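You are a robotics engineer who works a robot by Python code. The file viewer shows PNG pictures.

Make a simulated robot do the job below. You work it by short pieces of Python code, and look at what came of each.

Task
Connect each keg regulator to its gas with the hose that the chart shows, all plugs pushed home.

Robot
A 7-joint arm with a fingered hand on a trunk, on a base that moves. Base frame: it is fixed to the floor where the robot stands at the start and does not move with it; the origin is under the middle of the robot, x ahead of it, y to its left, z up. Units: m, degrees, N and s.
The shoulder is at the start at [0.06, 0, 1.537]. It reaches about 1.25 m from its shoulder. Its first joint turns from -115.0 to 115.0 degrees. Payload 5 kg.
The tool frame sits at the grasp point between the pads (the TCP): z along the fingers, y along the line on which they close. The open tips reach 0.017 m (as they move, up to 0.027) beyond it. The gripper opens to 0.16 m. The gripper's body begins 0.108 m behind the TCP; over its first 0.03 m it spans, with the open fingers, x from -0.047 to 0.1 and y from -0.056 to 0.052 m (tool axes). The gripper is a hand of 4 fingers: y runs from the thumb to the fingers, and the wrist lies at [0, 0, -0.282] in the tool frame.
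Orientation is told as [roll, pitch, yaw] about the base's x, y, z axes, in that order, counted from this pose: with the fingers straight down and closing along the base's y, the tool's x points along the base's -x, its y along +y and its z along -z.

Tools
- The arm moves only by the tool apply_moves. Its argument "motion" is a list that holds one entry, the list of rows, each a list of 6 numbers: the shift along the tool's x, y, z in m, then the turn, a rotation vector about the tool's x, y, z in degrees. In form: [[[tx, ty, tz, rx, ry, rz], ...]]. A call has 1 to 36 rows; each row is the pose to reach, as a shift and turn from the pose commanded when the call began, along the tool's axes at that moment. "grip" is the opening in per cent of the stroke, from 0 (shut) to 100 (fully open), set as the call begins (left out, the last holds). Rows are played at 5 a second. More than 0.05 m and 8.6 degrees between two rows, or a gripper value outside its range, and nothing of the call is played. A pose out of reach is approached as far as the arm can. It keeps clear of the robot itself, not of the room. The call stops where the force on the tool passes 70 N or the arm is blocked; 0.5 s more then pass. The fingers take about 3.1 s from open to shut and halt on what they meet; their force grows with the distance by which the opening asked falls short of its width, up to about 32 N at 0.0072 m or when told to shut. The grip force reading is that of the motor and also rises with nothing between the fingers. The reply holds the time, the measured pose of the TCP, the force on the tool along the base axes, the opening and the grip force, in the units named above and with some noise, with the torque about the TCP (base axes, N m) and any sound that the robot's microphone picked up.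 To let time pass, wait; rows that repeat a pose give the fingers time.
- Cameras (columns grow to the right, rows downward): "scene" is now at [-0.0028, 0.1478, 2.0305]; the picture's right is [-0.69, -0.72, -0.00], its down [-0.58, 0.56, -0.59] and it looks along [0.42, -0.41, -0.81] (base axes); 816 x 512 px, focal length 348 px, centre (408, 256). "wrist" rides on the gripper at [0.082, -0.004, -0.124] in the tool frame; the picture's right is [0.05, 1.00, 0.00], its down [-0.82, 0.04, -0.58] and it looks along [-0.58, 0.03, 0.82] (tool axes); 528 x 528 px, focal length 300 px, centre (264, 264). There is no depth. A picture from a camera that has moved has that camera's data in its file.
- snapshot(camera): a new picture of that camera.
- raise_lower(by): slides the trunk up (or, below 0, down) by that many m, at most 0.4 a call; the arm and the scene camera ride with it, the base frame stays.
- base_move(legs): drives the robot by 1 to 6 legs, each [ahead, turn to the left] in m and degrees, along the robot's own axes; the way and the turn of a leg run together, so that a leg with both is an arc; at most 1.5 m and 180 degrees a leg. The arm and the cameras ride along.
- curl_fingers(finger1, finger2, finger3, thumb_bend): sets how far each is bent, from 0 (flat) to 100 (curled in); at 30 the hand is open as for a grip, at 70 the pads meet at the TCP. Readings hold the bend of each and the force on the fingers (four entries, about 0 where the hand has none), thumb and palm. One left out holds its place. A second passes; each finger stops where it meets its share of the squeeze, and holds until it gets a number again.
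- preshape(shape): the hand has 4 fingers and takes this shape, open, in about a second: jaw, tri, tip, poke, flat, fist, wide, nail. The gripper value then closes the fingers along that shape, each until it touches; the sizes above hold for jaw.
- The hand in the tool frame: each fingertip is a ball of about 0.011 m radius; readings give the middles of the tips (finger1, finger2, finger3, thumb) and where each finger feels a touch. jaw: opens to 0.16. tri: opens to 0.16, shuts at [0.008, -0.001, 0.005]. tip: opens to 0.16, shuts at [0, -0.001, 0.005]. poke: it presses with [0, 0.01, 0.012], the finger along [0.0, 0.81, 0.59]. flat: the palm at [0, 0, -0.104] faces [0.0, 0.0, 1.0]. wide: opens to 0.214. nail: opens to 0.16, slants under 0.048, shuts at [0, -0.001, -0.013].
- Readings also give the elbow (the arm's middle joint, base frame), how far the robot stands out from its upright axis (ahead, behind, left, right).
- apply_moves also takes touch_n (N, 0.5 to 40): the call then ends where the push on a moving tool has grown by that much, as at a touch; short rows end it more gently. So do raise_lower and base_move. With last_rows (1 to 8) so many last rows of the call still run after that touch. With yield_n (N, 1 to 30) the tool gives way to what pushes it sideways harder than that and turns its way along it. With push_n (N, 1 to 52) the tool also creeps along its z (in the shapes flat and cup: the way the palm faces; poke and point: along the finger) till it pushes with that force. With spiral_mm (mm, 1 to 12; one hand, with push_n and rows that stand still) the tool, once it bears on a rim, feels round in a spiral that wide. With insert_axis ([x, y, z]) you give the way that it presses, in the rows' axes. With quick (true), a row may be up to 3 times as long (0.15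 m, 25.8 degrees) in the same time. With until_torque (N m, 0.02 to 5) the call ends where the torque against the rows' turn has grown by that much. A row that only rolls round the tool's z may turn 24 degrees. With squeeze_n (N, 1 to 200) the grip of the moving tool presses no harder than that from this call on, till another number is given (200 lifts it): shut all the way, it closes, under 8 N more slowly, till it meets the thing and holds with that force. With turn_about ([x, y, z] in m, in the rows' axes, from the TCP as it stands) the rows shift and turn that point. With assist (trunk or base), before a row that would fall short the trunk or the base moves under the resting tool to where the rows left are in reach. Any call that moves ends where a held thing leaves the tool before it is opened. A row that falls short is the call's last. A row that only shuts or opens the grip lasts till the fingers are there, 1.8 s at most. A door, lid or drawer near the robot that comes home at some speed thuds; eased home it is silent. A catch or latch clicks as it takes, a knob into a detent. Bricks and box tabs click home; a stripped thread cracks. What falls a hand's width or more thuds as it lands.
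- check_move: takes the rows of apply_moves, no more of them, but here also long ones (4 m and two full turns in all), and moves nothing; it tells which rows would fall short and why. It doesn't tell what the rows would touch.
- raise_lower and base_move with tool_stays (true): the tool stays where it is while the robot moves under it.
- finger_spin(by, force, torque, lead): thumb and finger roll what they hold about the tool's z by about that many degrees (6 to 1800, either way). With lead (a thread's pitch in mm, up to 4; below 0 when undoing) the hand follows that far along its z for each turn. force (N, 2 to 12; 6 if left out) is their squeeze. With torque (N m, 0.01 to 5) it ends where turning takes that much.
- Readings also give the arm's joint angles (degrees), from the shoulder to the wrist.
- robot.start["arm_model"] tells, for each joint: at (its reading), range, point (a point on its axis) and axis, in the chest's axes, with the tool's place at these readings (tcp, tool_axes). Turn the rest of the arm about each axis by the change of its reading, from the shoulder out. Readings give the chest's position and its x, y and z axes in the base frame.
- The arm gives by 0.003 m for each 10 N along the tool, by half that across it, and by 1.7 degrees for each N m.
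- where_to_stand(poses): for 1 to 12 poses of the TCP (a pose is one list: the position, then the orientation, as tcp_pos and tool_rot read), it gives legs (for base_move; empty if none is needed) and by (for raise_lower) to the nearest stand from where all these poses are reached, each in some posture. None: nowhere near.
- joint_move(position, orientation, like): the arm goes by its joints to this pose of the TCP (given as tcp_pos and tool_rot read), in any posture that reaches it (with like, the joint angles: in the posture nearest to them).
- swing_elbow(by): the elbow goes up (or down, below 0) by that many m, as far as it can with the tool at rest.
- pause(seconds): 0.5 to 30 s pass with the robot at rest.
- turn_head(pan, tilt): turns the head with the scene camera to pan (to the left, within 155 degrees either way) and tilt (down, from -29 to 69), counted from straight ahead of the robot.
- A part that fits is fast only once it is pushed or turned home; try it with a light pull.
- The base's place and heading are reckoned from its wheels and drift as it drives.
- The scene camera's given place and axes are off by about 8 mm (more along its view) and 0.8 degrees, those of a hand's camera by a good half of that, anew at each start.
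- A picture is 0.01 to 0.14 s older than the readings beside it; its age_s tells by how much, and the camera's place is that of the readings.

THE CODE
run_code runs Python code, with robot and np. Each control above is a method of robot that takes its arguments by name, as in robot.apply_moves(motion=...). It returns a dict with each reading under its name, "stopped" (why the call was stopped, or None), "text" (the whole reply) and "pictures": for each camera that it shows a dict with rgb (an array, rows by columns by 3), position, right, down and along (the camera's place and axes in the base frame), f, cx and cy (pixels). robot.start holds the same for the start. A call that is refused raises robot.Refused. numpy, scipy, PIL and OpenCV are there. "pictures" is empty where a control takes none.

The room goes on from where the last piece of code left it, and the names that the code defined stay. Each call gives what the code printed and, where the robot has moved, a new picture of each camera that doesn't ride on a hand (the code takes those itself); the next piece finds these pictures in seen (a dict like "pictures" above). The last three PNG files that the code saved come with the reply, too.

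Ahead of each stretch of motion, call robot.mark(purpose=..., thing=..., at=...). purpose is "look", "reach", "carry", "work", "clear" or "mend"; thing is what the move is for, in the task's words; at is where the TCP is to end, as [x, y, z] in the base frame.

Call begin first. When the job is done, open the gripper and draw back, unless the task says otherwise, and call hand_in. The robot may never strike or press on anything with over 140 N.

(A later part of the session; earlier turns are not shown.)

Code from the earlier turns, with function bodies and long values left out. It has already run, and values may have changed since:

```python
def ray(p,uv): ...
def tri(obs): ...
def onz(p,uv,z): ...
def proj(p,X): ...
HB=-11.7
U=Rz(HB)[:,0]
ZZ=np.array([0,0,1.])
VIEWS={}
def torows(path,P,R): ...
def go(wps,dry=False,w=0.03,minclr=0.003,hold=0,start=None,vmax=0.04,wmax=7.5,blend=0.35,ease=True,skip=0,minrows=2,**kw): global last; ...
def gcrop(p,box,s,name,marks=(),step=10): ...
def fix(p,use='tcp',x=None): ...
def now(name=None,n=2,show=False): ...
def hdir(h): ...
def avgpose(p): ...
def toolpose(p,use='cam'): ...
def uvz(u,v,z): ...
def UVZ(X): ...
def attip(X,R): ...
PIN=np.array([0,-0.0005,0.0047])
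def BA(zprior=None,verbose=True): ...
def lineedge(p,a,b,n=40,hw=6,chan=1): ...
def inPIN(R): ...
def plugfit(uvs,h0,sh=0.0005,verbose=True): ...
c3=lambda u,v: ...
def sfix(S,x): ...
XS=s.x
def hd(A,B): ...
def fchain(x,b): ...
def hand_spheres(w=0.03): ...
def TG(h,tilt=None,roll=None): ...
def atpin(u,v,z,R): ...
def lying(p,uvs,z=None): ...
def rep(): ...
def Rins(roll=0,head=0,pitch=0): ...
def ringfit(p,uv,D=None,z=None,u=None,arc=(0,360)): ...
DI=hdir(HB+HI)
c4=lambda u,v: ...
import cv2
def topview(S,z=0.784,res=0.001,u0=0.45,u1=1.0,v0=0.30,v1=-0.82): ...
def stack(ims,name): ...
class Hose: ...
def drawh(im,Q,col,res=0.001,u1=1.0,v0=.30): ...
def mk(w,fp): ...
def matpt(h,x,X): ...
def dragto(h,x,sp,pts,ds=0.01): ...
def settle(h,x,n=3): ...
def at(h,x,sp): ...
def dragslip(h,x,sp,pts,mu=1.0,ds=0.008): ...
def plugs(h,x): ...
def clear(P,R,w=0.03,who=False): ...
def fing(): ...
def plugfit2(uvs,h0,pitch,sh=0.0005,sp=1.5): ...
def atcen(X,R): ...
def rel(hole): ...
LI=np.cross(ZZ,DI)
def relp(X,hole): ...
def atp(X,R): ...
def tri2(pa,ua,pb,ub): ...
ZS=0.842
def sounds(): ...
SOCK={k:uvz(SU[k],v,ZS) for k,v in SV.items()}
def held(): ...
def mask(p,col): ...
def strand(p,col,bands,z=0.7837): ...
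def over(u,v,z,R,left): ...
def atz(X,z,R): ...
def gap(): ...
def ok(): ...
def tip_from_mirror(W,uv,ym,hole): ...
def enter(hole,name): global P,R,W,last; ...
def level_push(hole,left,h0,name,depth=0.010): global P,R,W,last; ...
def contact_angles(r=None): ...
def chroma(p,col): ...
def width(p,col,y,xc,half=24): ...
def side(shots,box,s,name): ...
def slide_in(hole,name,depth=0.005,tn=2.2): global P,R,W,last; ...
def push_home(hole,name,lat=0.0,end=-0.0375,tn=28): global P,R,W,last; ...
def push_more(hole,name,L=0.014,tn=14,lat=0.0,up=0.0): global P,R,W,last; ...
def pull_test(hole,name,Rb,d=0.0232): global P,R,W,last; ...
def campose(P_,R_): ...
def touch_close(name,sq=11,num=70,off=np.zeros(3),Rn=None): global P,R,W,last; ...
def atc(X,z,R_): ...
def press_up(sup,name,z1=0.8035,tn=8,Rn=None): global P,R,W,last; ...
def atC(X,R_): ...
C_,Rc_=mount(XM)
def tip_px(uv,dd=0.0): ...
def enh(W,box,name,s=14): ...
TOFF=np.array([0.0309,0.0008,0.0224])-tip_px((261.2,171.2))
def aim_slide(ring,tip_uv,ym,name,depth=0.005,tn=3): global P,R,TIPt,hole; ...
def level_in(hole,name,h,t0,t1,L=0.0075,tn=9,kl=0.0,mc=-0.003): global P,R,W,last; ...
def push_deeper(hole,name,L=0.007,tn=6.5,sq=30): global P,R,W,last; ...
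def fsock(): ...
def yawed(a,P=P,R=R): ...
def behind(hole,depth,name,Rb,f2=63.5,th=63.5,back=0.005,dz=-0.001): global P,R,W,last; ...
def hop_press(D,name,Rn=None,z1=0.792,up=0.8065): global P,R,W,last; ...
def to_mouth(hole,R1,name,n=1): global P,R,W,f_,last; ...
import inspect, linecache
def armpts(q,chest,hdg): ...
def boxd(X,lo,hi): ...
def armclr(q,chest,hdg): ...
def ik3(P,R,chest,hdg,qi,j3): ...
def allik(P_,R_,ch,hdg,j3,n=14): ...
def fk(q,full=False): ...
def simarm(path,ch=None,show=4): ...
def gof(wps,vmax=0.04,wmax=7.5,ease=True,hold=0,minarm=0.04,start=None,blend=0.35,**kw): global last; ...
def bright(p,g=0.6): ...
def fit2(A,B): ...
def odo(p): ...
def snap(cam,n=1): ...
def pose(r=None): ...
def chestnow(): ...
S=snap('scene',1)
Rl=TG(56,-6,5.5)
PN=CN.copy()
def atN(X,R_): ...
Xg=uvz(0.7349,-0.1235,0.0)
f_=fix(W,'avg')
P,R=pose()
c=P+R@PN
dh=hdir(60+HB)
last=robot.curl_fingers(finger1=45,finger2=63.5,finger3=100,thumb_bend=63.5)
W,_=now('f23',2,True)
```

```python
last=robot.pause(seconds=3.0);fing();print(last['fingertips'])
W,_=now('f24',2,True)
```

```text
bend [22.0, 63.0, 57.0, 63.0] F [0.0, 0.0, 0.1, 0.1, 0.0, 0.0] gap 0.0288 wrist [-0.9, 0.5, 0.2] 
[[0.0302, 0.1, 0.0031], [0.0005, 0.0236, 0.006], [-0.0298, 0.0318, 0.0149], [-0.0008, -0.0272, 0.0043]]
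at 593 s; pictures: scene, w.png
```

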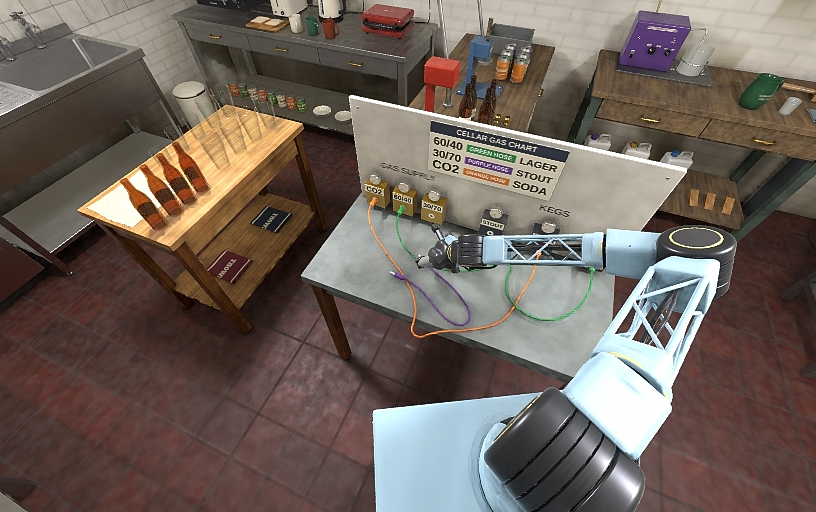

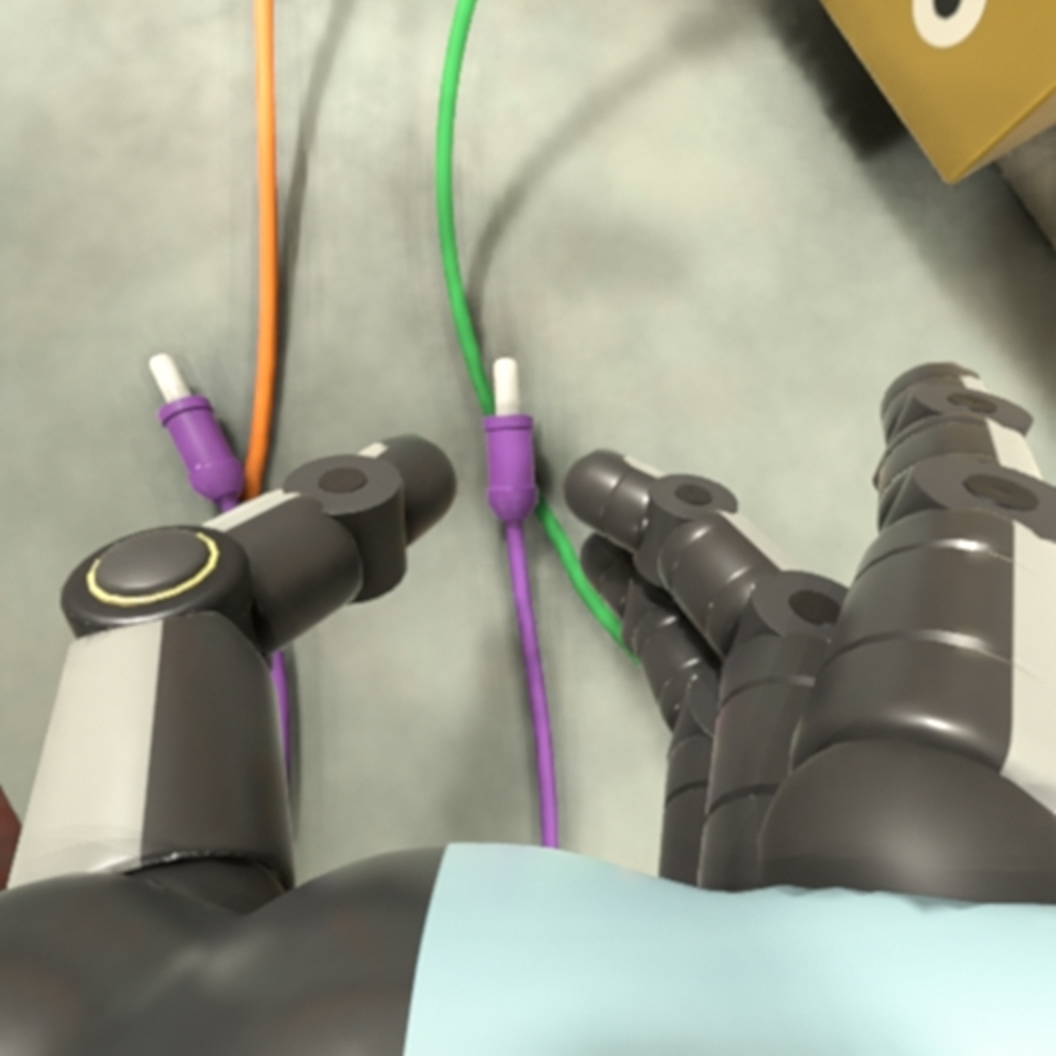

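```python
last=robot.curl_fingers(finger1=45,finger3=100);fing()
last=robot.pause(seconds=2.0);fing();print(last['fingertips'])
W,_=now('f25',3);gcrop(W,(210,160,300,280),9,'a.png',step=5)
```

```text
bend [27.0, 63.0, 72.0, 63.0] F [0.1, 0.0, 0.0, 0.0, 0.0, 0.0] gap 0.0308 wrist [0.2, 0.2, 0.4] 
bend [35.0, 63.0, 82.0, 63.0] F [0.0, 0.0, 0.0, 0.0, 0.0, 0.1] gap 0.0308 wrist [0.7, -0.2, -0.6] 
[[0.03, 0.0789, 0.0074], [-0.0003, 0.0256, 0.0062], [-0.0298, -0.0191, -0.0098], [-0.0008, -0.0272, 0.0043]]
at 597 s; pictures: scene, a.png
```

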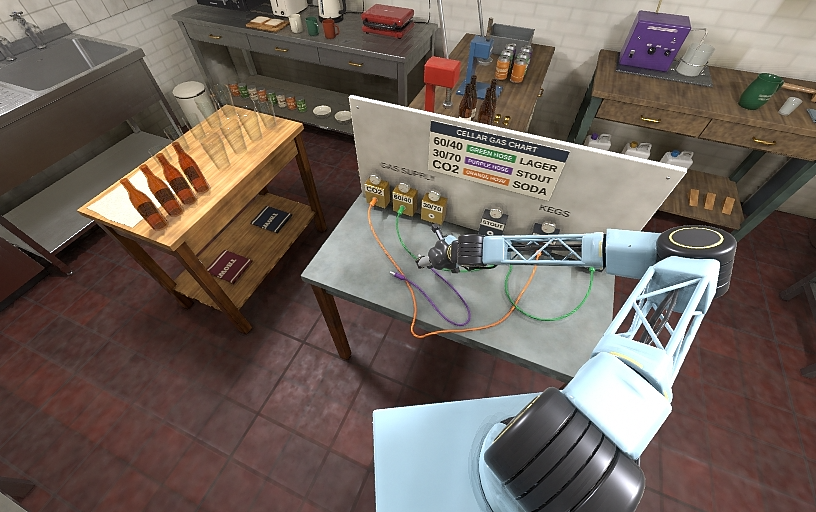

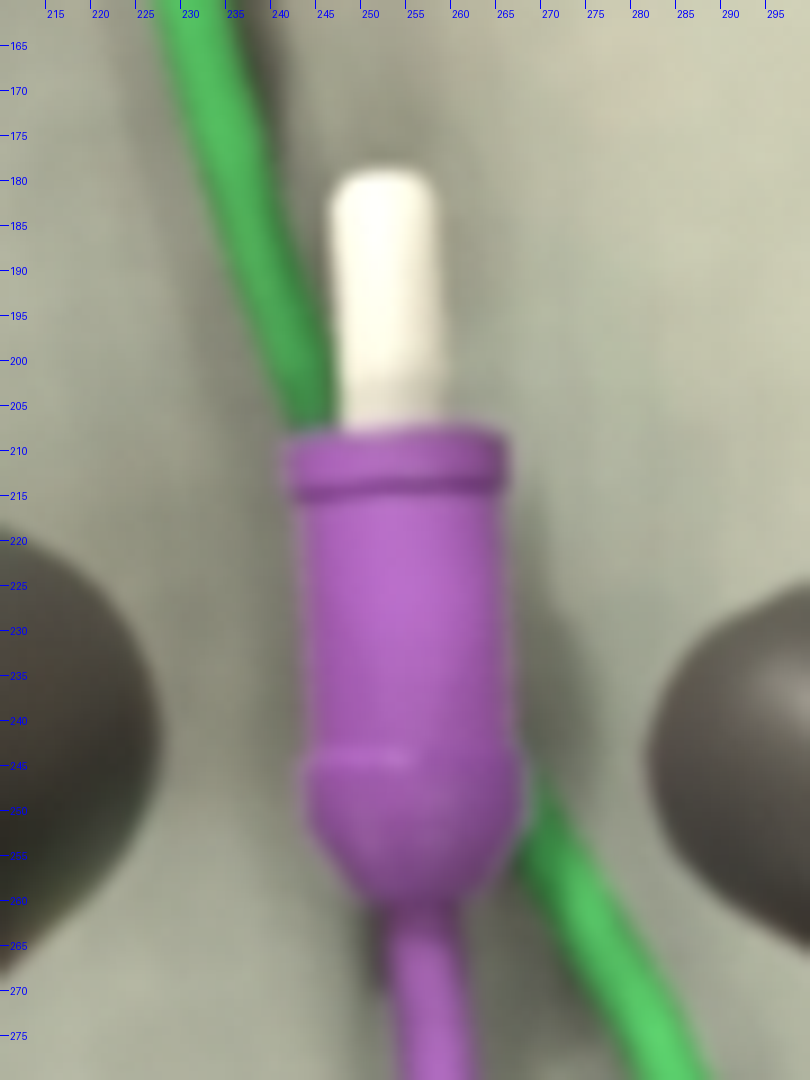

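```python
fa=fix(VIEWS['f22'],'avg');fb=fix(W,'avg')
TP={}
for k,(a,b) in {'tip':((238.7,196),(252.4,179.2)),'fl':((244.3,234.5),(253.9,207.6)),'ring':((249.5,273),(255.8,246))}.items():
    X,r=tri([(fa,a),(fb,b)]);TP[k]=X;print(k,UVZ(X),r)
d=TP['tip']-TP['ring'];print(np.linalg.norm(d),hd(TP['tip'],TP['ring']),np.degrees(np.arcsin(d[2]/np.linalg.norm(d))))
for z in (0.789,0.792,0.795,0.798):lying(W,[(252.4,179),(254.2,214),(256.5,260.5)],z)
G=np.array([UVZ(onz(fb,uv,0.7842)) for uv in ((233,170),(238,188),(244,204),(271,254),(283,277))]);print(G)
print('other');lying(W,[(80,178),(95,207),(113,250)])
print('6040',UVZ(onz(fb,(472,2),ZS)))
```

```text
tip [ 0.7532 -0.0893  0.8014] [0.0003, 0.0003]
fl [ 0.7446 -0.1063  0.7993] [0.0004, 0.0004]
ring [ 0.7328 -0.1293  0.7953] [0.0004, 0.0004]
0.04531192091640484 63.0 7.765078620741461
tip [ 0.7543 -0.0865  0.789 ] heading 62.9 len 0.0582
tip [ 0.754  -0.0871  0.792 ] heading 62.9 len 0.0573
tip [ 0.7536 -0.0878  0.795 ] heading 62.9 len 0.0565
tip [ 0.7533 -0.0884  0.798 ] heading 62.9 len 0.0557
[[ 0.747  -0.0702  0.7842]
 [ 0.7434 -0.0839  0.7842]
 [ 0.7413 -0.0965  0.7842]
 [ 0.7399 -0.1382  0.7842]
 [ 0.739  -0.1569  0.7842]]
other
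tip [ 0.651  -0.0254  0.789 ] heading 85.2 len 0.0559
6040 [ 0.9093 -0.0738  0.842 ]
at 597 s; pictures: none, as the robot has not moved
```

```python
d1=d/np.linalg.norm(d);G1=TP['tip']-0.039*d1;print(UVZ(G1));Rg=TG(58,43,-1)
CEN=np.array([0,-0.0007,0.0053])
robot.mark(purpose='reach',thing='purple hose plug',at=[float(x) for x in atC(G1,Rg)[0]])
P,R=pose()
go([atC(G1+0.024*ZZ,Rg)],start=(P,R),vmax=0.004,w=0.028,squeeze_n=32);fing();print(last['fingertips'])
W,_=now('f26',2);gcrop(W,(170,150,330,330),5,'a.png');P,R=pose();print(UVZ(P+R@CEN))
```

```text
[ 0.7357 -0.1237  0.7962]
9 rows, clearance {'table': 0.0262, 'board/blocks': 0.1047}
{'stopped': None, 'time': 599.1, 'tcp_pos': [0.6938, -0.284, 0.8225], 'tool_rot': [-1.4, 42.8, -136.1], 'wrist_force': [0.7, 0.4, -0.6], 'wrist_torque': [0.03, 0.01, -0.01], 'gripper_width': 0.0779, 'finger_force': 0.0, 'joint angles': [57.4, 96.8, 61.0, 113.5, 31.9, -35.3, -29.9]}
bend [45.0, 63.0, 97.0, 63.0] F [0.0, 0.0, 0.0, 0.1, 0.0, 0.0] gap 0.0308 wrist [0.7, 0.4, -0.6] 
[[0.0295, 0.061, 0.0074], [-0.0003, 0.0256, 0.0062], [-0.0302, -0.0262, -0.0456], [-0.0008, -0.0272, 0.0043]]
[ 0.7349 -0.1239  0.8186]
at 599 s; pictures: scene, a.png
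```

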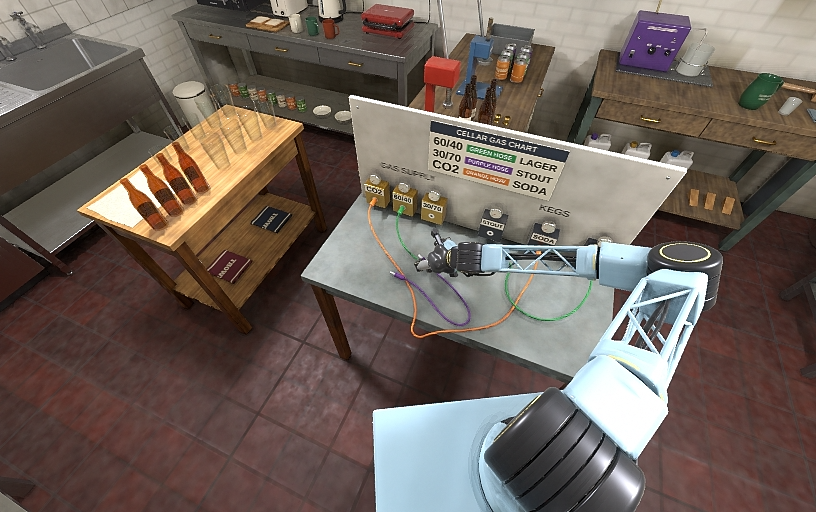

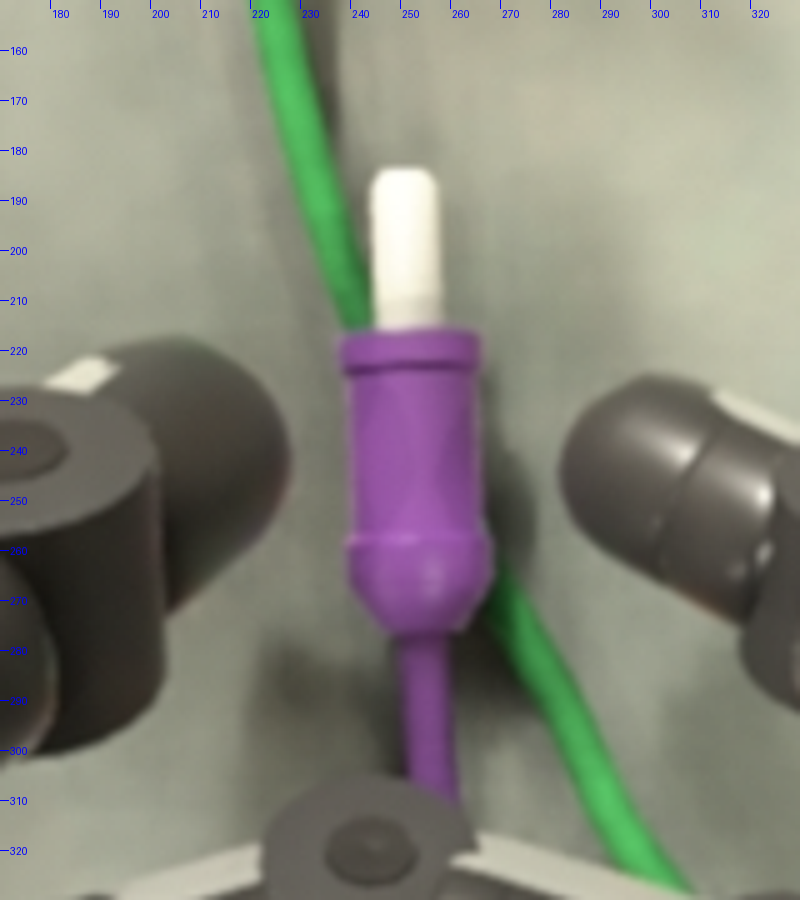

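```python
dh=d1.copy();dh[2]=0;G2=G1+0.0018*dh+0.0002*ZZ
last=robot.apply_moves(motion=[torows([atC(G2+z*ZZ,Rg) for z in (0.016,0.010,0.005,0.002,0.0)],P,R)],touch_n=2.5,squeeze_n=14);print(last['stopped']);fing()
W,_=now('f27',2);P,R=pose();print(UVZ(P+R@CEN),UVZ(P+R@PIN));gcrop(W,(170,150,330,330),5,'a.png')
gcrop(VIEWS['o12'],(170,150,330,330),5,'b.png');gcrop(VIEWS['o15'],(170,150,330,330),5,'c.png')
```

```text
None
bend [45.0, 63.0, 100.0, 63.0] F [0.0, 0.0, 0.0, 0.0, 0.0, 0.1] gap 0.0308 wrist [0.8, 0.5, -0.1] 
[ 0.737  -0.1215  0.7965] [ 0.737  -0.122   0.7969]
at 601 s; pictures: scene, a.png, b.png, c.png
```

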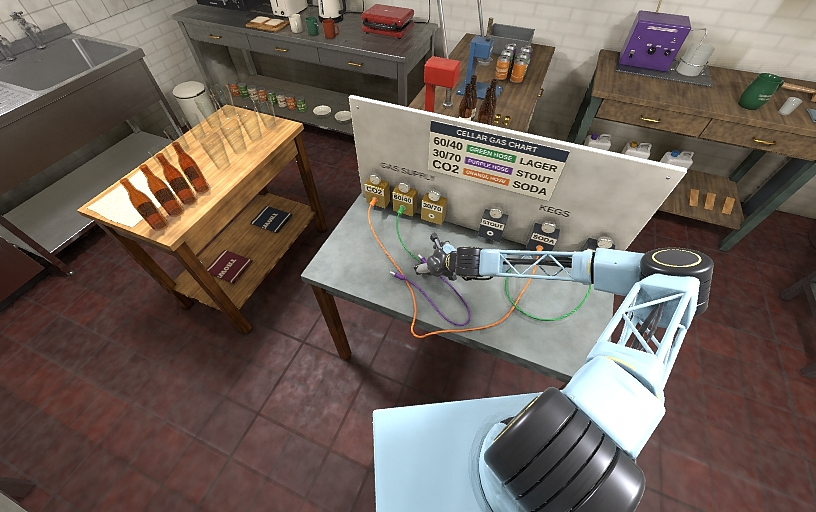

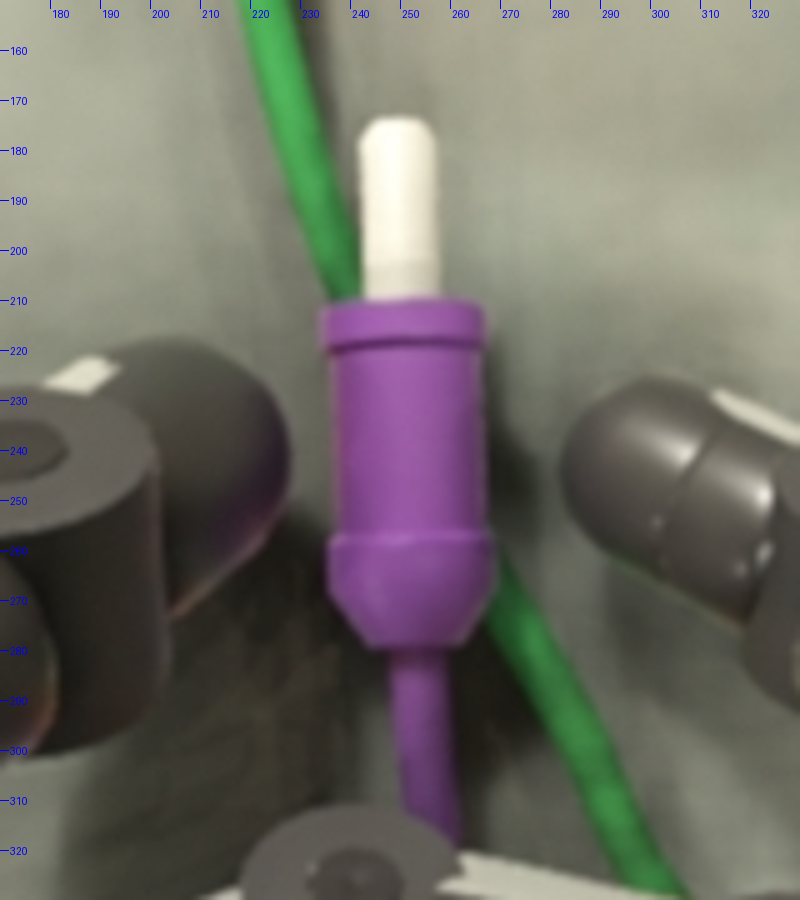

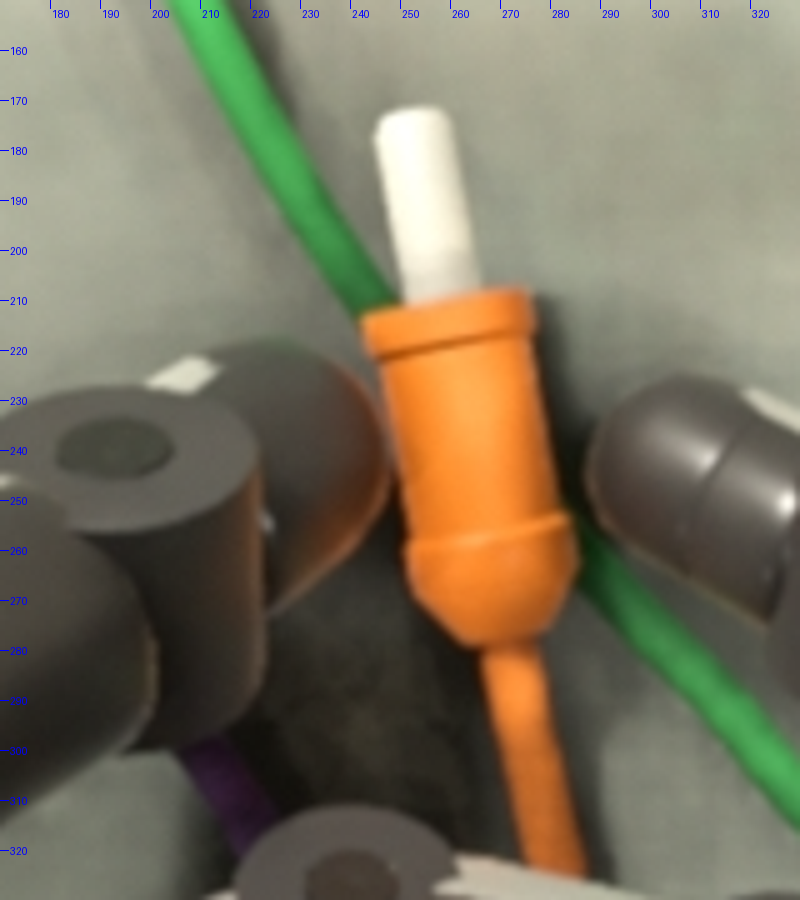

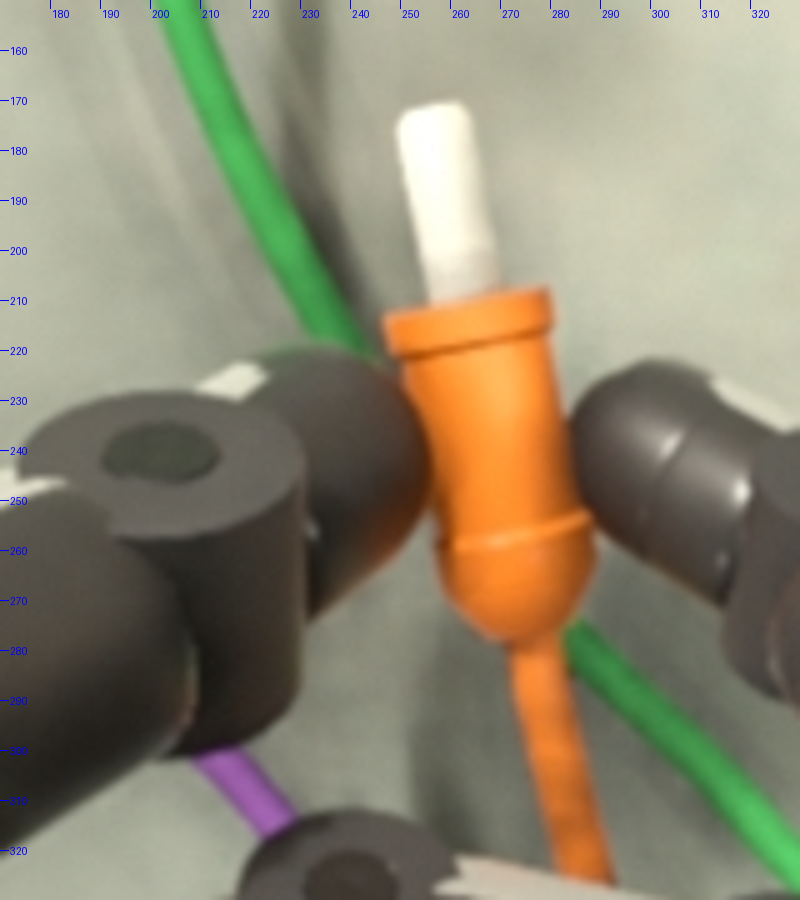

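```python
last=robot.apply_moves(motion=[torows([(P-z*ZZ-0.0003*dh,R) for z in (0.001,0.002)],P,R)],touch_n=2.0);print(last['stopped']);fing()
W,_=now('f28',1);P,R=pose();print(UVZ(P+R@CEN));gcrop(W,(170,150,330,330),5,'a.png')
last=robot.curl_fingers(finger2=70,thumb_bend=70);fing();print(last.get('touch'),last['fingertips'])
W,_=now('f29',1);P,R=pose();print(UVZ(P+R@CEN));gcrop(W,(170,150,330,330),5,'b.png')
```

```text
None
bend [45.0, 63.0, 100.0, 63.0] F [0.0, 0.1, 0.1, 0.1, 0.0, 0.0] gap 0.0308 wrist [0.6, -0.2, 0.1] 
[ 0.7347 -0.1217  0.7952]
bend [45.0, 63.0, 100.0, 70.0] F [0.0, 10.1, 0.0, 0.0, 8.6, 0.0] gap 0.0135 wrist [-1.4, 1.4, 2.5] 
[None, [-0.0012, 0.0165, 0.0094], None, [-0.0004, -0.0029, 0.0062]] [[0.0295, 0.061, 0.0074], [-0.0001, 0.0228, 0.0087], [-0.0309, -0.0254, -0.0532], [0.0008, -0.0127, 0.0034]]
[ 0.737  -0.1219  0.7961]
at 603 s; pictures: scene, a.png, b.png
```

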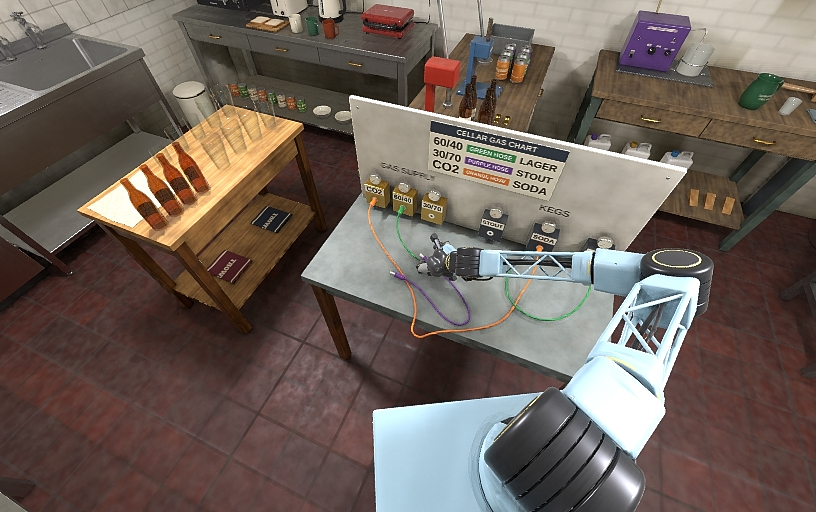

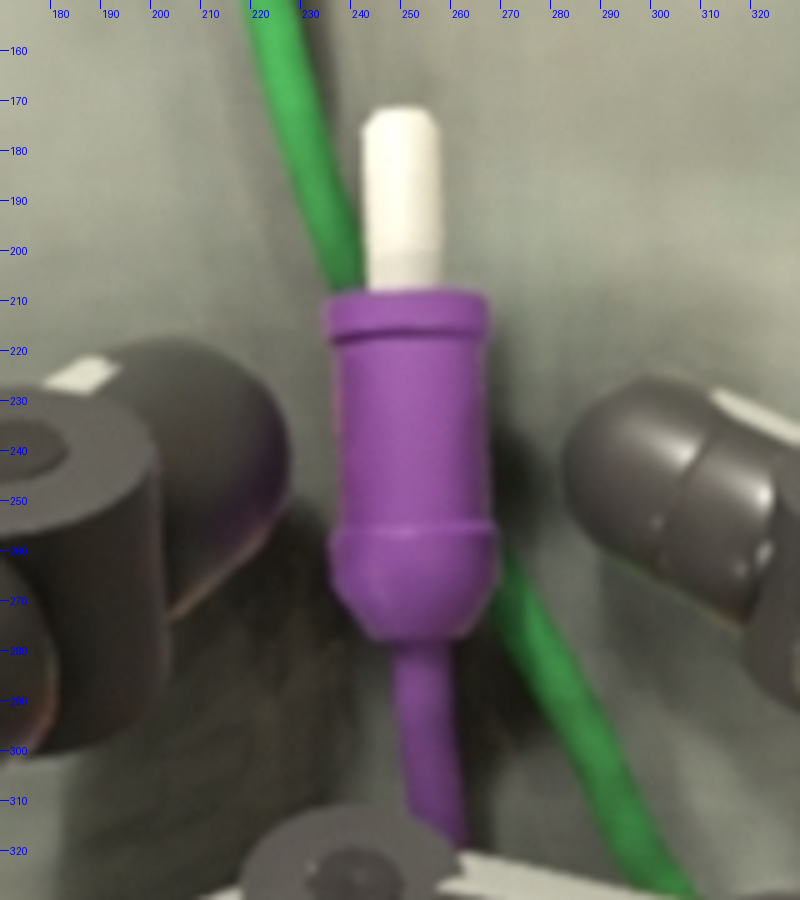

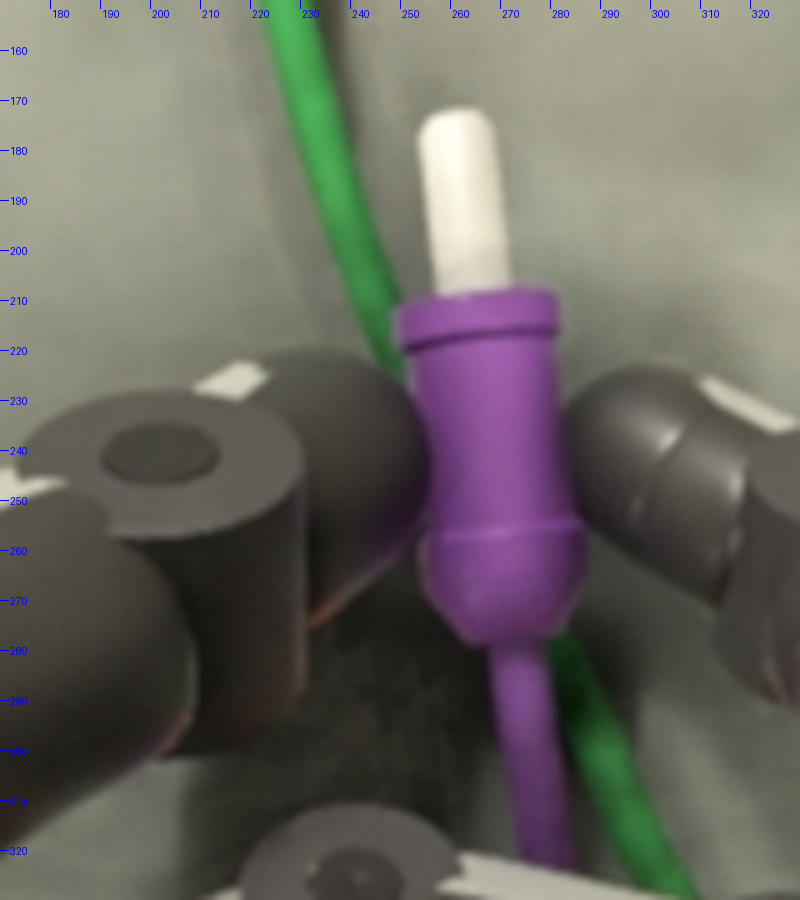

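```python
P,R=pose();CEN=(np.array(last['fingertips'][1])+np.array(last['fingertips'][3]))/2;c=P+R@CEN
hole=SOCK['stout'].copy();hole[2]=ZS
Rl=TG(-8,37,-0.5)
robot.mark(purpose='carry',thing='purple hose plug to the STOUT socket',at=[float(x) for x in atC(hole-0.054*DI,Rl)[0]])
go([atC(c+0.005*ZZ,R),atC(c+0.014*ZZ,R)],start=(P,R),vmax=0.005,w=0.016,ease=False,minclr=-1);fing();print(last.get('touch'),last['fingertips'])
W,_=now('f30',1);P,R=pose();print(UVZ(P+R@CEN));gcrop(W,(170,150,330,330),5,'b.png')
```

```text
3 rows, clearance {'table': 0.0068, 'board/blocks': 0.103}
{'stopped': None, 'time': 603.7, 'tcp_pos': [0.6953, -0.2842, 0.8125], 'tool_rot': [-1.7, 43.2, -136.3], 'wrist_force': [0.0, -0.1, -0.2], 'wrist_torque': [0.03, 0.05, -0.03], 'gripper_width': 0.062, 'finger_force': 8.3, 'joint angles': [57.4, 97.8, 60.8, 112.6, 31.1, -34.7, -30.2]}
bend [45.0, 62.0, 100.0, 71.0] F [0.0, 8.0, 0.0, 0.1, 8.0, 0.1] gap 0.013 wrist [0.0, -0.1, -0.2] 
[None, [-0.0004, 0.0183, 0.0075], None, [-0.0004, 0.0004, 0.0063]] [[0.0295, 0.061, 0.0074], [0.0004, 0.0255, 0.0093], [-0.0309, -0.0254, -0.0532], [-0.0006, -0.0095, 0.0033]]
[ 0.7417 -0.1261  0.8082]
at 604 s; pictures: scene, b.png
```

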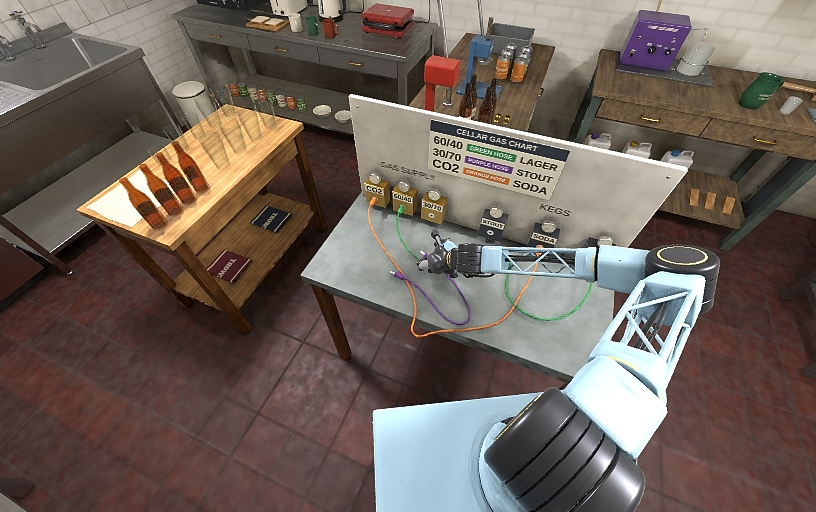

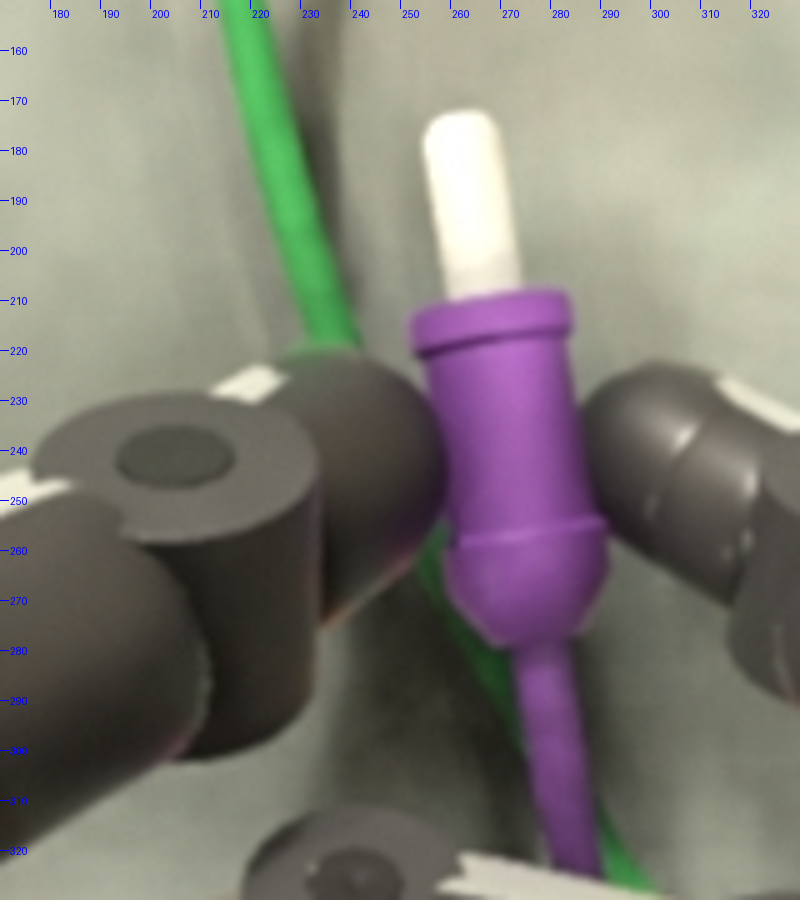

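```python
print('arch',[UVZ(x) if i==0 else x for i,x in enumerate(tri([(fix(VIEWS['f18'],'avg'),(391,235)),(sfix(S,XS),(507,263))]))])
P,R=pose();CEN=(np.array(last['fingertips'][1])+np.array(last['fingertips'][3]))/2
Rl=TG(-11,37,-0.5)
wps=[atC(uvz(0.755,-0.155,0.845),TG(45,42,-1)),atC(uvz(0.785,-0.25,0.855),TG(12,40,-1)),atC(uvz(0.825,-0.296,0.846),TG(-7,38,-1)),atC(hole-0.056*DI-0.004*ZZ,Rl)]
path=go(wps,start=(P,R),vmax=0.02,wmax=6,w=0.016,dry=True);simarm(path,show=5)
go(wps,start=(P,R),vmax=0.02,wmax=6,w=0.016);fing();print(last.get('touch'))
W,_=now('q1',2,True);S=snap('scene',1);topview(S).save('t.png');gcrop(W,(205,90,325,300),5,'a.png')
P,R=pose();print(relp(P+R@CEN,hole))
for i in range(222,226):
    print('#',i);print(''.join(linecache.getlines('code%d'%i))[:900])
```

```text
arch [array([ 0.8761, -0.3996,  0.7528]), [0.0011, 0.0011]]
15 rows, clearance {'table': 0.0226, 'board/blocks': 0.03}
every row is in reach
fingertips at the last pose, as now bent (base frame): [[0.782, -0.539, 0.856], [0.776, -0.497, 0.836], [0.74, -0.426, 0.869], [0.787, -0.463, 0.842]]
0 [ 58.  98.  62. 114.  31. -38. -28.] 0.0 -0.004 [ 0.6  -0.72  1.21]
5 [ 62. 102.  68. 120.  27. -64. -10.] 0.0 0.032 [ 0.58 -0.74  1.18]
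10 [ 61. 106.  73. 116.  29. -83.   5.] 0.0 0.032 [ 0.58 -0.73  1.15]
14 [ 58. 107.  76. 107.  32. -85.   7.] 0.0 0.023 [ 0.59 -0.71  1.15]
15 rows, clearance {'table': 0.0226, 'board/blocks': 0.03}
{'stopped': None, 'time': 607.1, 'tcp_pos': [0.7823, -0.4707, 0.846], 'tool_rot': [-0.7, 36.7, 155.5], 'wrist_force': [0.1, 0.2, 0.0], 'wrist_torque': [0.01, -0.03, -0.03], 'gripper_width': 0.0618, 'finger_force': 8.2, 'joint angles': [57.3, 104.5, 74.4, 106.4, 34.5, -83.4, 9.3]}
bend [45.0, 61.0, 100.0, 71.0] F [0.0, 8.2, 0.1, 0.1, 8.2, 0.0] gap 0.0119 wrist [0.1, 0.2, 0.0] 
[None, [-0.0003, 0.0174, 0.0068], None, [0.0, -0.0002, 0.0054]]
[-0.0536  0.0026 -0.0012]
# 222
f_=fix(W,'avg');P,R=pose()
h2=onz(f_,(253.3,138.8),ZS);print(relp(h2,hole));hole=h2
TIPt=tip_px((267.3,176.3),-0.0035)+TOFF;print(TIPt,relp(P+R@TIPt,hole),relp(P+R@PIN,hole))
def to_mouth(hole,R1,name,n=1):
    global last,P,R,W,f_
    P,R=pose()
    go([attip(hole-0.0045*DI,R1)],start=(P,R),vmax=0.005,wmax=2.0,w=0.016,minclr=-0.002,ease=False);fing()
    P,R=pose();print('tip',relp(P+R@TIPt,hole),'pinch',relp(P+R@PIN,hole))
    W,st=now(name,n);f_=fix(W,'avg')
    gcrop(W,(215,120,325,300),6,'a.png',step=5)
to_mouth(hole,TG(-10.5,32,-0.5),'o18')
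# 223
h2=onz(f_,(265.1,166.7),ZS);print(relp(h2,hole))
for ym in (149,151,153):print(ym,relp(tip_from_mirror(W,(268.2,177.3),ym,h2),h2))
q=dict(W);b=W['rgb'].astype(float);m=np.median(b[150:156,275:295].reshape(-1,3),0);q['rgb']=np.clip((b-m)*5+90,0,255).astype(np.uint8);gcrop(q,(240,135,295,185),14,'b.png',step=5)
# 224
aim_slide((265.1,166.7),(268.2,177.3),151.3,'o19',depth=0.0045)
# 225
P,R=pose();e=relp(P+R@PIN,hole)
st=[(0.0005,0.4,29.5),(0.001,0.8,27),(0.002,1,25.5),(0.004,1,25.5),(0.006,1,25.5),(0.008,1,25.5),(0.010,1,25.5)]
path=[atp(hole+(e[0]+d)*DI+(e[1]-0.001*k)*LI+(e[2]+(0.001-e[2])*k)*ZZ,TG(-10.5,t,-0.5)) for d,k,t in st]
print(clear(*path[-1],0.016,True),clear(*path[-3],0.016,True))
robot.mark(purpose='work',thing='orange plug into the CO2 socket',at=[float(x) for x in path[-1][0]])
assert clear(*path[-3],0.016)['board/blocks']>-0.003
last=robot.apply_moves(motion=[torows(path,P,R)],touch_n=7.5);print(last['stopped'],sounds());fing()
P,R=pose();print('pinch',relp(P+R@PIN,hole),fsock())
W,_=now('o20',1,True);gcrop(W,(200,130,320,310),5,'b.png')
at 607 s; pictures: scene, w.png, t.png, a.png
```

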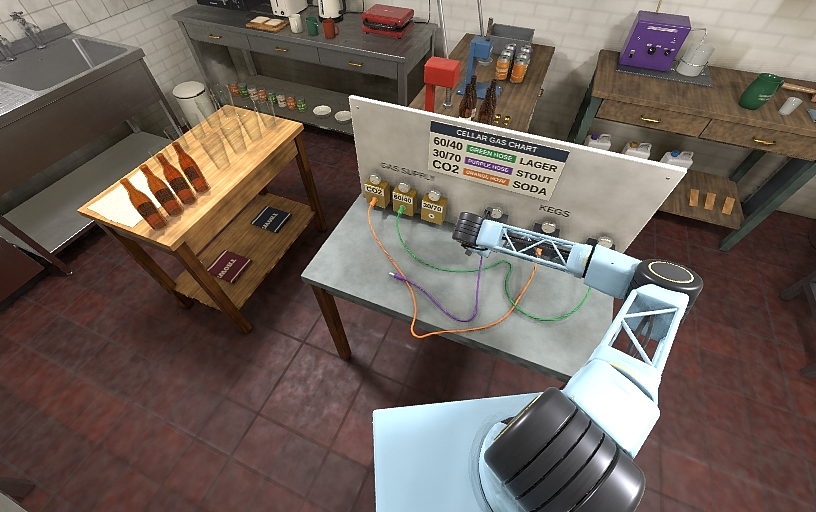

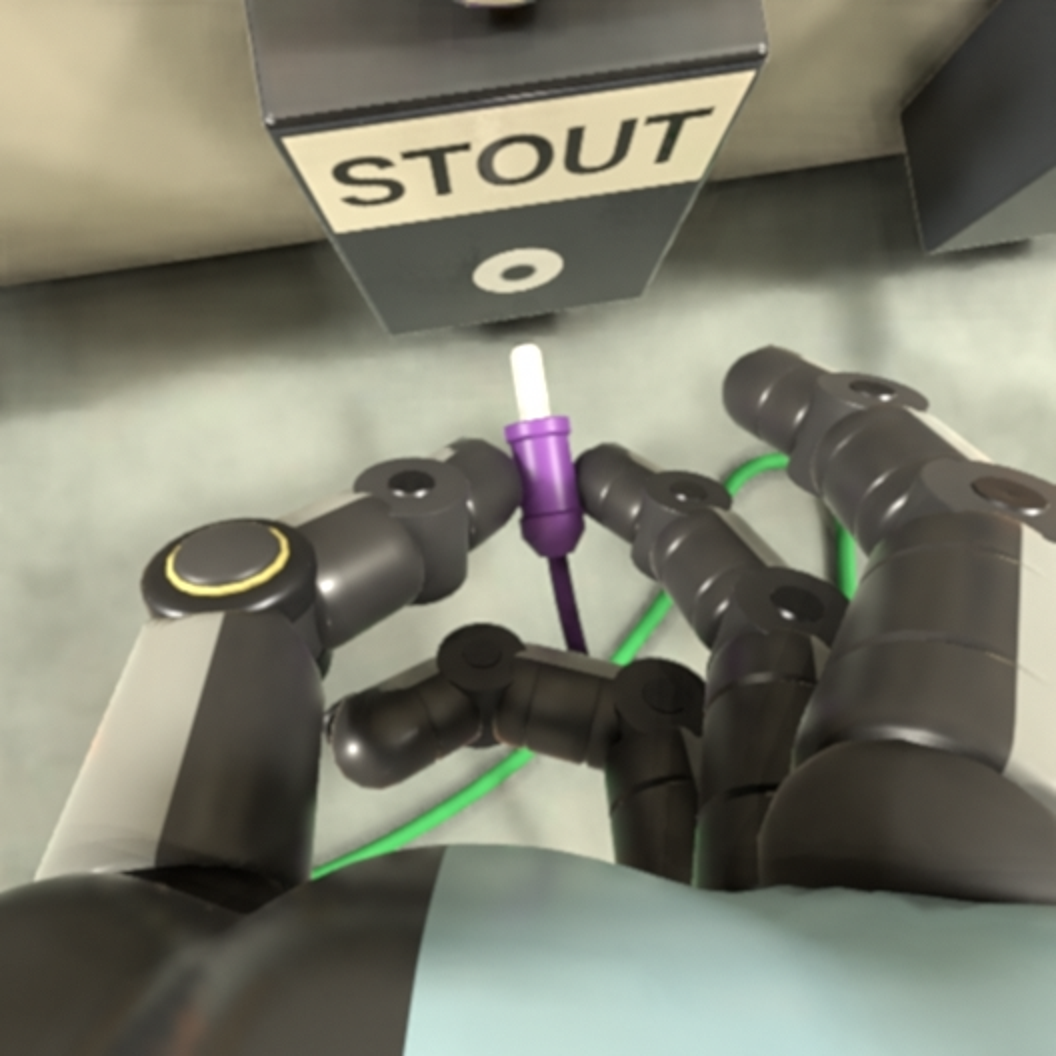

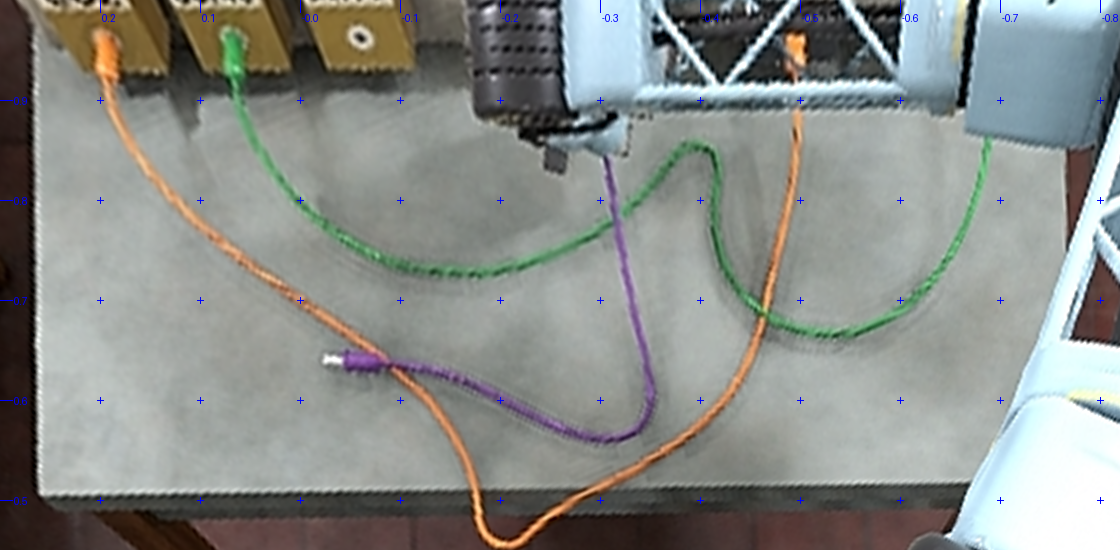

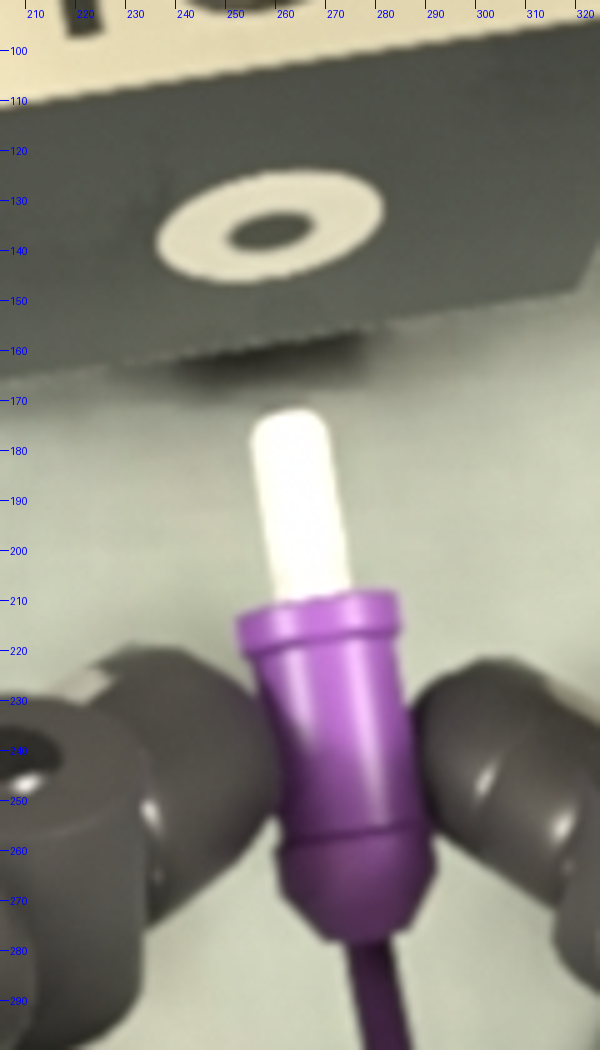

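```python
def ringfit(p,uv,r=34):
    g=p['rgb'].astype(float)[...,2];x0,y0=int(uv[0]-r),int(uv[1]-r*0.7);sub=g[y0:y0+int(1.4*r),x0:x0+2*r]
    big=cv2.resize(sub,None,fx=8,fy=8,interpolation=cv2.INTER_CUBIC)
    yc,xc=int((uv[1]-y0)*8),int((uv[0]-x0)*8)
    hi=np.median(np.r_[big[yc,xc+110:xc+140],big[yc,xc-140:xc-110]]);lo=np.median(np.r_[big[yc,:30],big[yc,-30:]])
    m=(big>(hi+lo)/2).astype(np.uint8);nl,lab=cv2.connectedComponents(m);m=(lab==lab[yc,xc+125]).astype(np.uint8)
    cs,_=cv2.findContours(m,cv2.RETR_EXTERNAL,cv2.CHAIN_APPROX_NONE);cc=max(cs,key=len)[:,0,:]
    return (cc+0.5)/8+[x0,y0]
def ringhole(p,uv,zs=ZS):
    f_=fix(p,'avg');E=ringfit(p,uv);h=onz(f_,uv,zs)
    for _ in range(3):
        Q=[]
        for e in E[::4]:
            o,d=ray(f_,e);X=o+d*((h-o)@DI)/(d@DI);Q.append([(X-h)@LI,X[2]-h[2]])
        Q=np.array(Q);A=np.c_[2*Q,np.ones(len(Q))];s=np.linalg.lstsq(A,(Q**2).sum(1),rcond=None)[0]
        cpx=proj(f_,h+s[0]*LI+s[1]*ZZ);h=onz(f_,cpx,zs)
    return h,cpx,np.ptp(Q[:,0]),np.ptp(Q[:,1]),f_['position'][2]-zs
for k,uv in (('o16',(253.3,138.8)),('q1',(259.1,135.8))):
    h_,cpx,w_,hh,dz=ringhole(VIEWS[k],uv);print(k,UVZ(h_),cpx,round(w_,5),round(hh,5),round(dz,4))
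p=VIEWS['f28'];Pp,Rp=toolpose(p,'avg');tt=Rp.T@(TP['tip']-Pp);print('tip in tool at grasp',tt,'dd',(tt-C_)@Rc_[:,2]-(np.array([0.0309,0.0008,0.0224])-C_)@Rc_[:,2])
print(list(VIEWS))
```

```text
o16 [0.9103 0.1718 0.842 ] [253.4042 138.399 ] 0.02353 0.02415 0.1495
q1 [ 0.9195 -0.3002  0.842 ] [259.0088 136.0356] 0.02359 0.0244 0.1543
tip in tool at grasp [ 0.0303 -0.0029  0.0258] dd 0.0029850920646742884
['c0', 'o1', 'o2', 'o3', 'o4', 'o5', 'o6', 'o7', 's1', 'n1', 'n2', 'n3', 'n4', 'n5', 'n6', 'n7', 'n8', 'n9', 's2', 's3', 'p1', 'p2', 'p3', 'p4', 'p5', 'p6', 'p7', 'p8', 'p9', 'p10', 'q0', 'q1', 'q2', 'q3', 'q4', 'q5', 'q6', 'q7', 'q8', 'q9', 'r0', 'r1', 'r2', 'r3', 'r4', 'r5', 'r6', 'r7', 'r8', 'r9', 'r10', 'r11', 'r12', 'r13', 'r14', 'r15', 'r16', 'r17', 'r18', 'r19', 'r20', 'r21', 'r22', 'r23', 'r24', 'r25', 'g1', 'g2', 'g3', 'g4', 'g5', 'g6', 'g7', 'g8', 'g9', 'g10', 'g11', 'g12', 'g13', 'g14a', 'g14b', 'g15a', 'g15b', 'g16', 'g17', 'g18', 'g19', 'g20', 'g21', 'g22', 'g23', 'g24', 'g25', 'g26', 'g27', 'g28', 'g28_8105', 'g28_8080', 'g28_8055', 'g29', 'g30', 'g31', 'g32', 'g33', 'g34', 'g35', 'g36', 'g37', 'g38', 'g39', 'g40', 'g41', 'g42', 'h1', 'h2', 'h3', 'h4', 'h5', 'h6', 'h7', 'h8', 'h9', 'h10', 'h11', 'h12', 'h13', 'h14', 'h15', 'h16', 'h17', 'h18', 'h19', 'h20', 'h21', 'h22', 'h23', 'h24', 'h25', 'h26', 'h27', 'h28', 'h29', 'h30', 'h31', 'h32', 'h33', 'h34', 'h35', 'h36', 'h37', 'h38', 'h39', 'h40', 'h41', 'h42', 'h43', 'h44', 'h45', 'h46', 'o8', 'o9', 'o10', 'o11', 'o12', 'o13', 'o14', 'o15', 'o16', 'o17', 'o18', 'o19', 'o20', 'o21', 'o22', 'o23', 'o24', 'o25', 'f1', 'f2', 'f3', 'f4', 'f5', 'f6', 'f7', 'f8', 'f9', 'f10', 'f11', 'f12', 'f13', 'f14', 'f15', 'f16', 'f17', 'f18', 'f19', 'f20', 'f21', 'f22', 'f23', 'f24', 'f25', 'f26', 'f27', 'f28', 'f29', 'f30']
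at 607 s; pictures: none, as the robot has not moved
```

```python
f_=fix(W,'avg');P,R=pose()
hole=ringhole(W,(259.1,135.8))[0]
TIPt=tip_px((262.4,172.3),0.0015)+TOFF;print(TIPt,relp(P+R@TIPt,hole),relp(P+R@PIN,hole))
to_mouth(hole,TG(-11,34,-0.5),'q2')
q=dict(W);b=W['rgb'].astype(float);m=np.median(b[140:146,290:305].reshape(-1,3),0);q['rgb']=np.clip((b-m)*5+90,0,255).astype(np.uint8);gcrop(q,(235,130,295,185),14,'b.png',step=5)
```

```text
[0.03   0.0015 0.0236] [-0.0203  0.0026  0.003 ] [-0.0544  0.0118  0.0002]
4 rows, clearance {'table': 0.0466, 'board/blocks': 0.0133}
{'stopped': None, 'time': 608.6, 'tcp_pos': [0.7967, -0.4788, 0.8423], 'tool_rot': [-0.4, 34.4, 155.7], 'wrist_force': [0.7, -0.5, -0.1], 'wrist_torque': [-0.04, -0.01, 0.01], 'gripper_width': 0.0618, 'finger_force': 8.1, 'joint angles': [57.0, 104.1, 75.3, 103.5, 37.6, -81.4, 6.7]}
bend [45.0, 61.0, 100.0, 71.0] F [0.0, 8.0, 0.0, 0.0, 8.1, 0.0] gap 0.0119 wrist [0.7, -0.5, -0.1] 
tip [-0.0045 -0.0022 -0.0022] pinch [-0.0388  0.007  -0.0036]
at 609 s; pictures: scene, a.png, b.png
```

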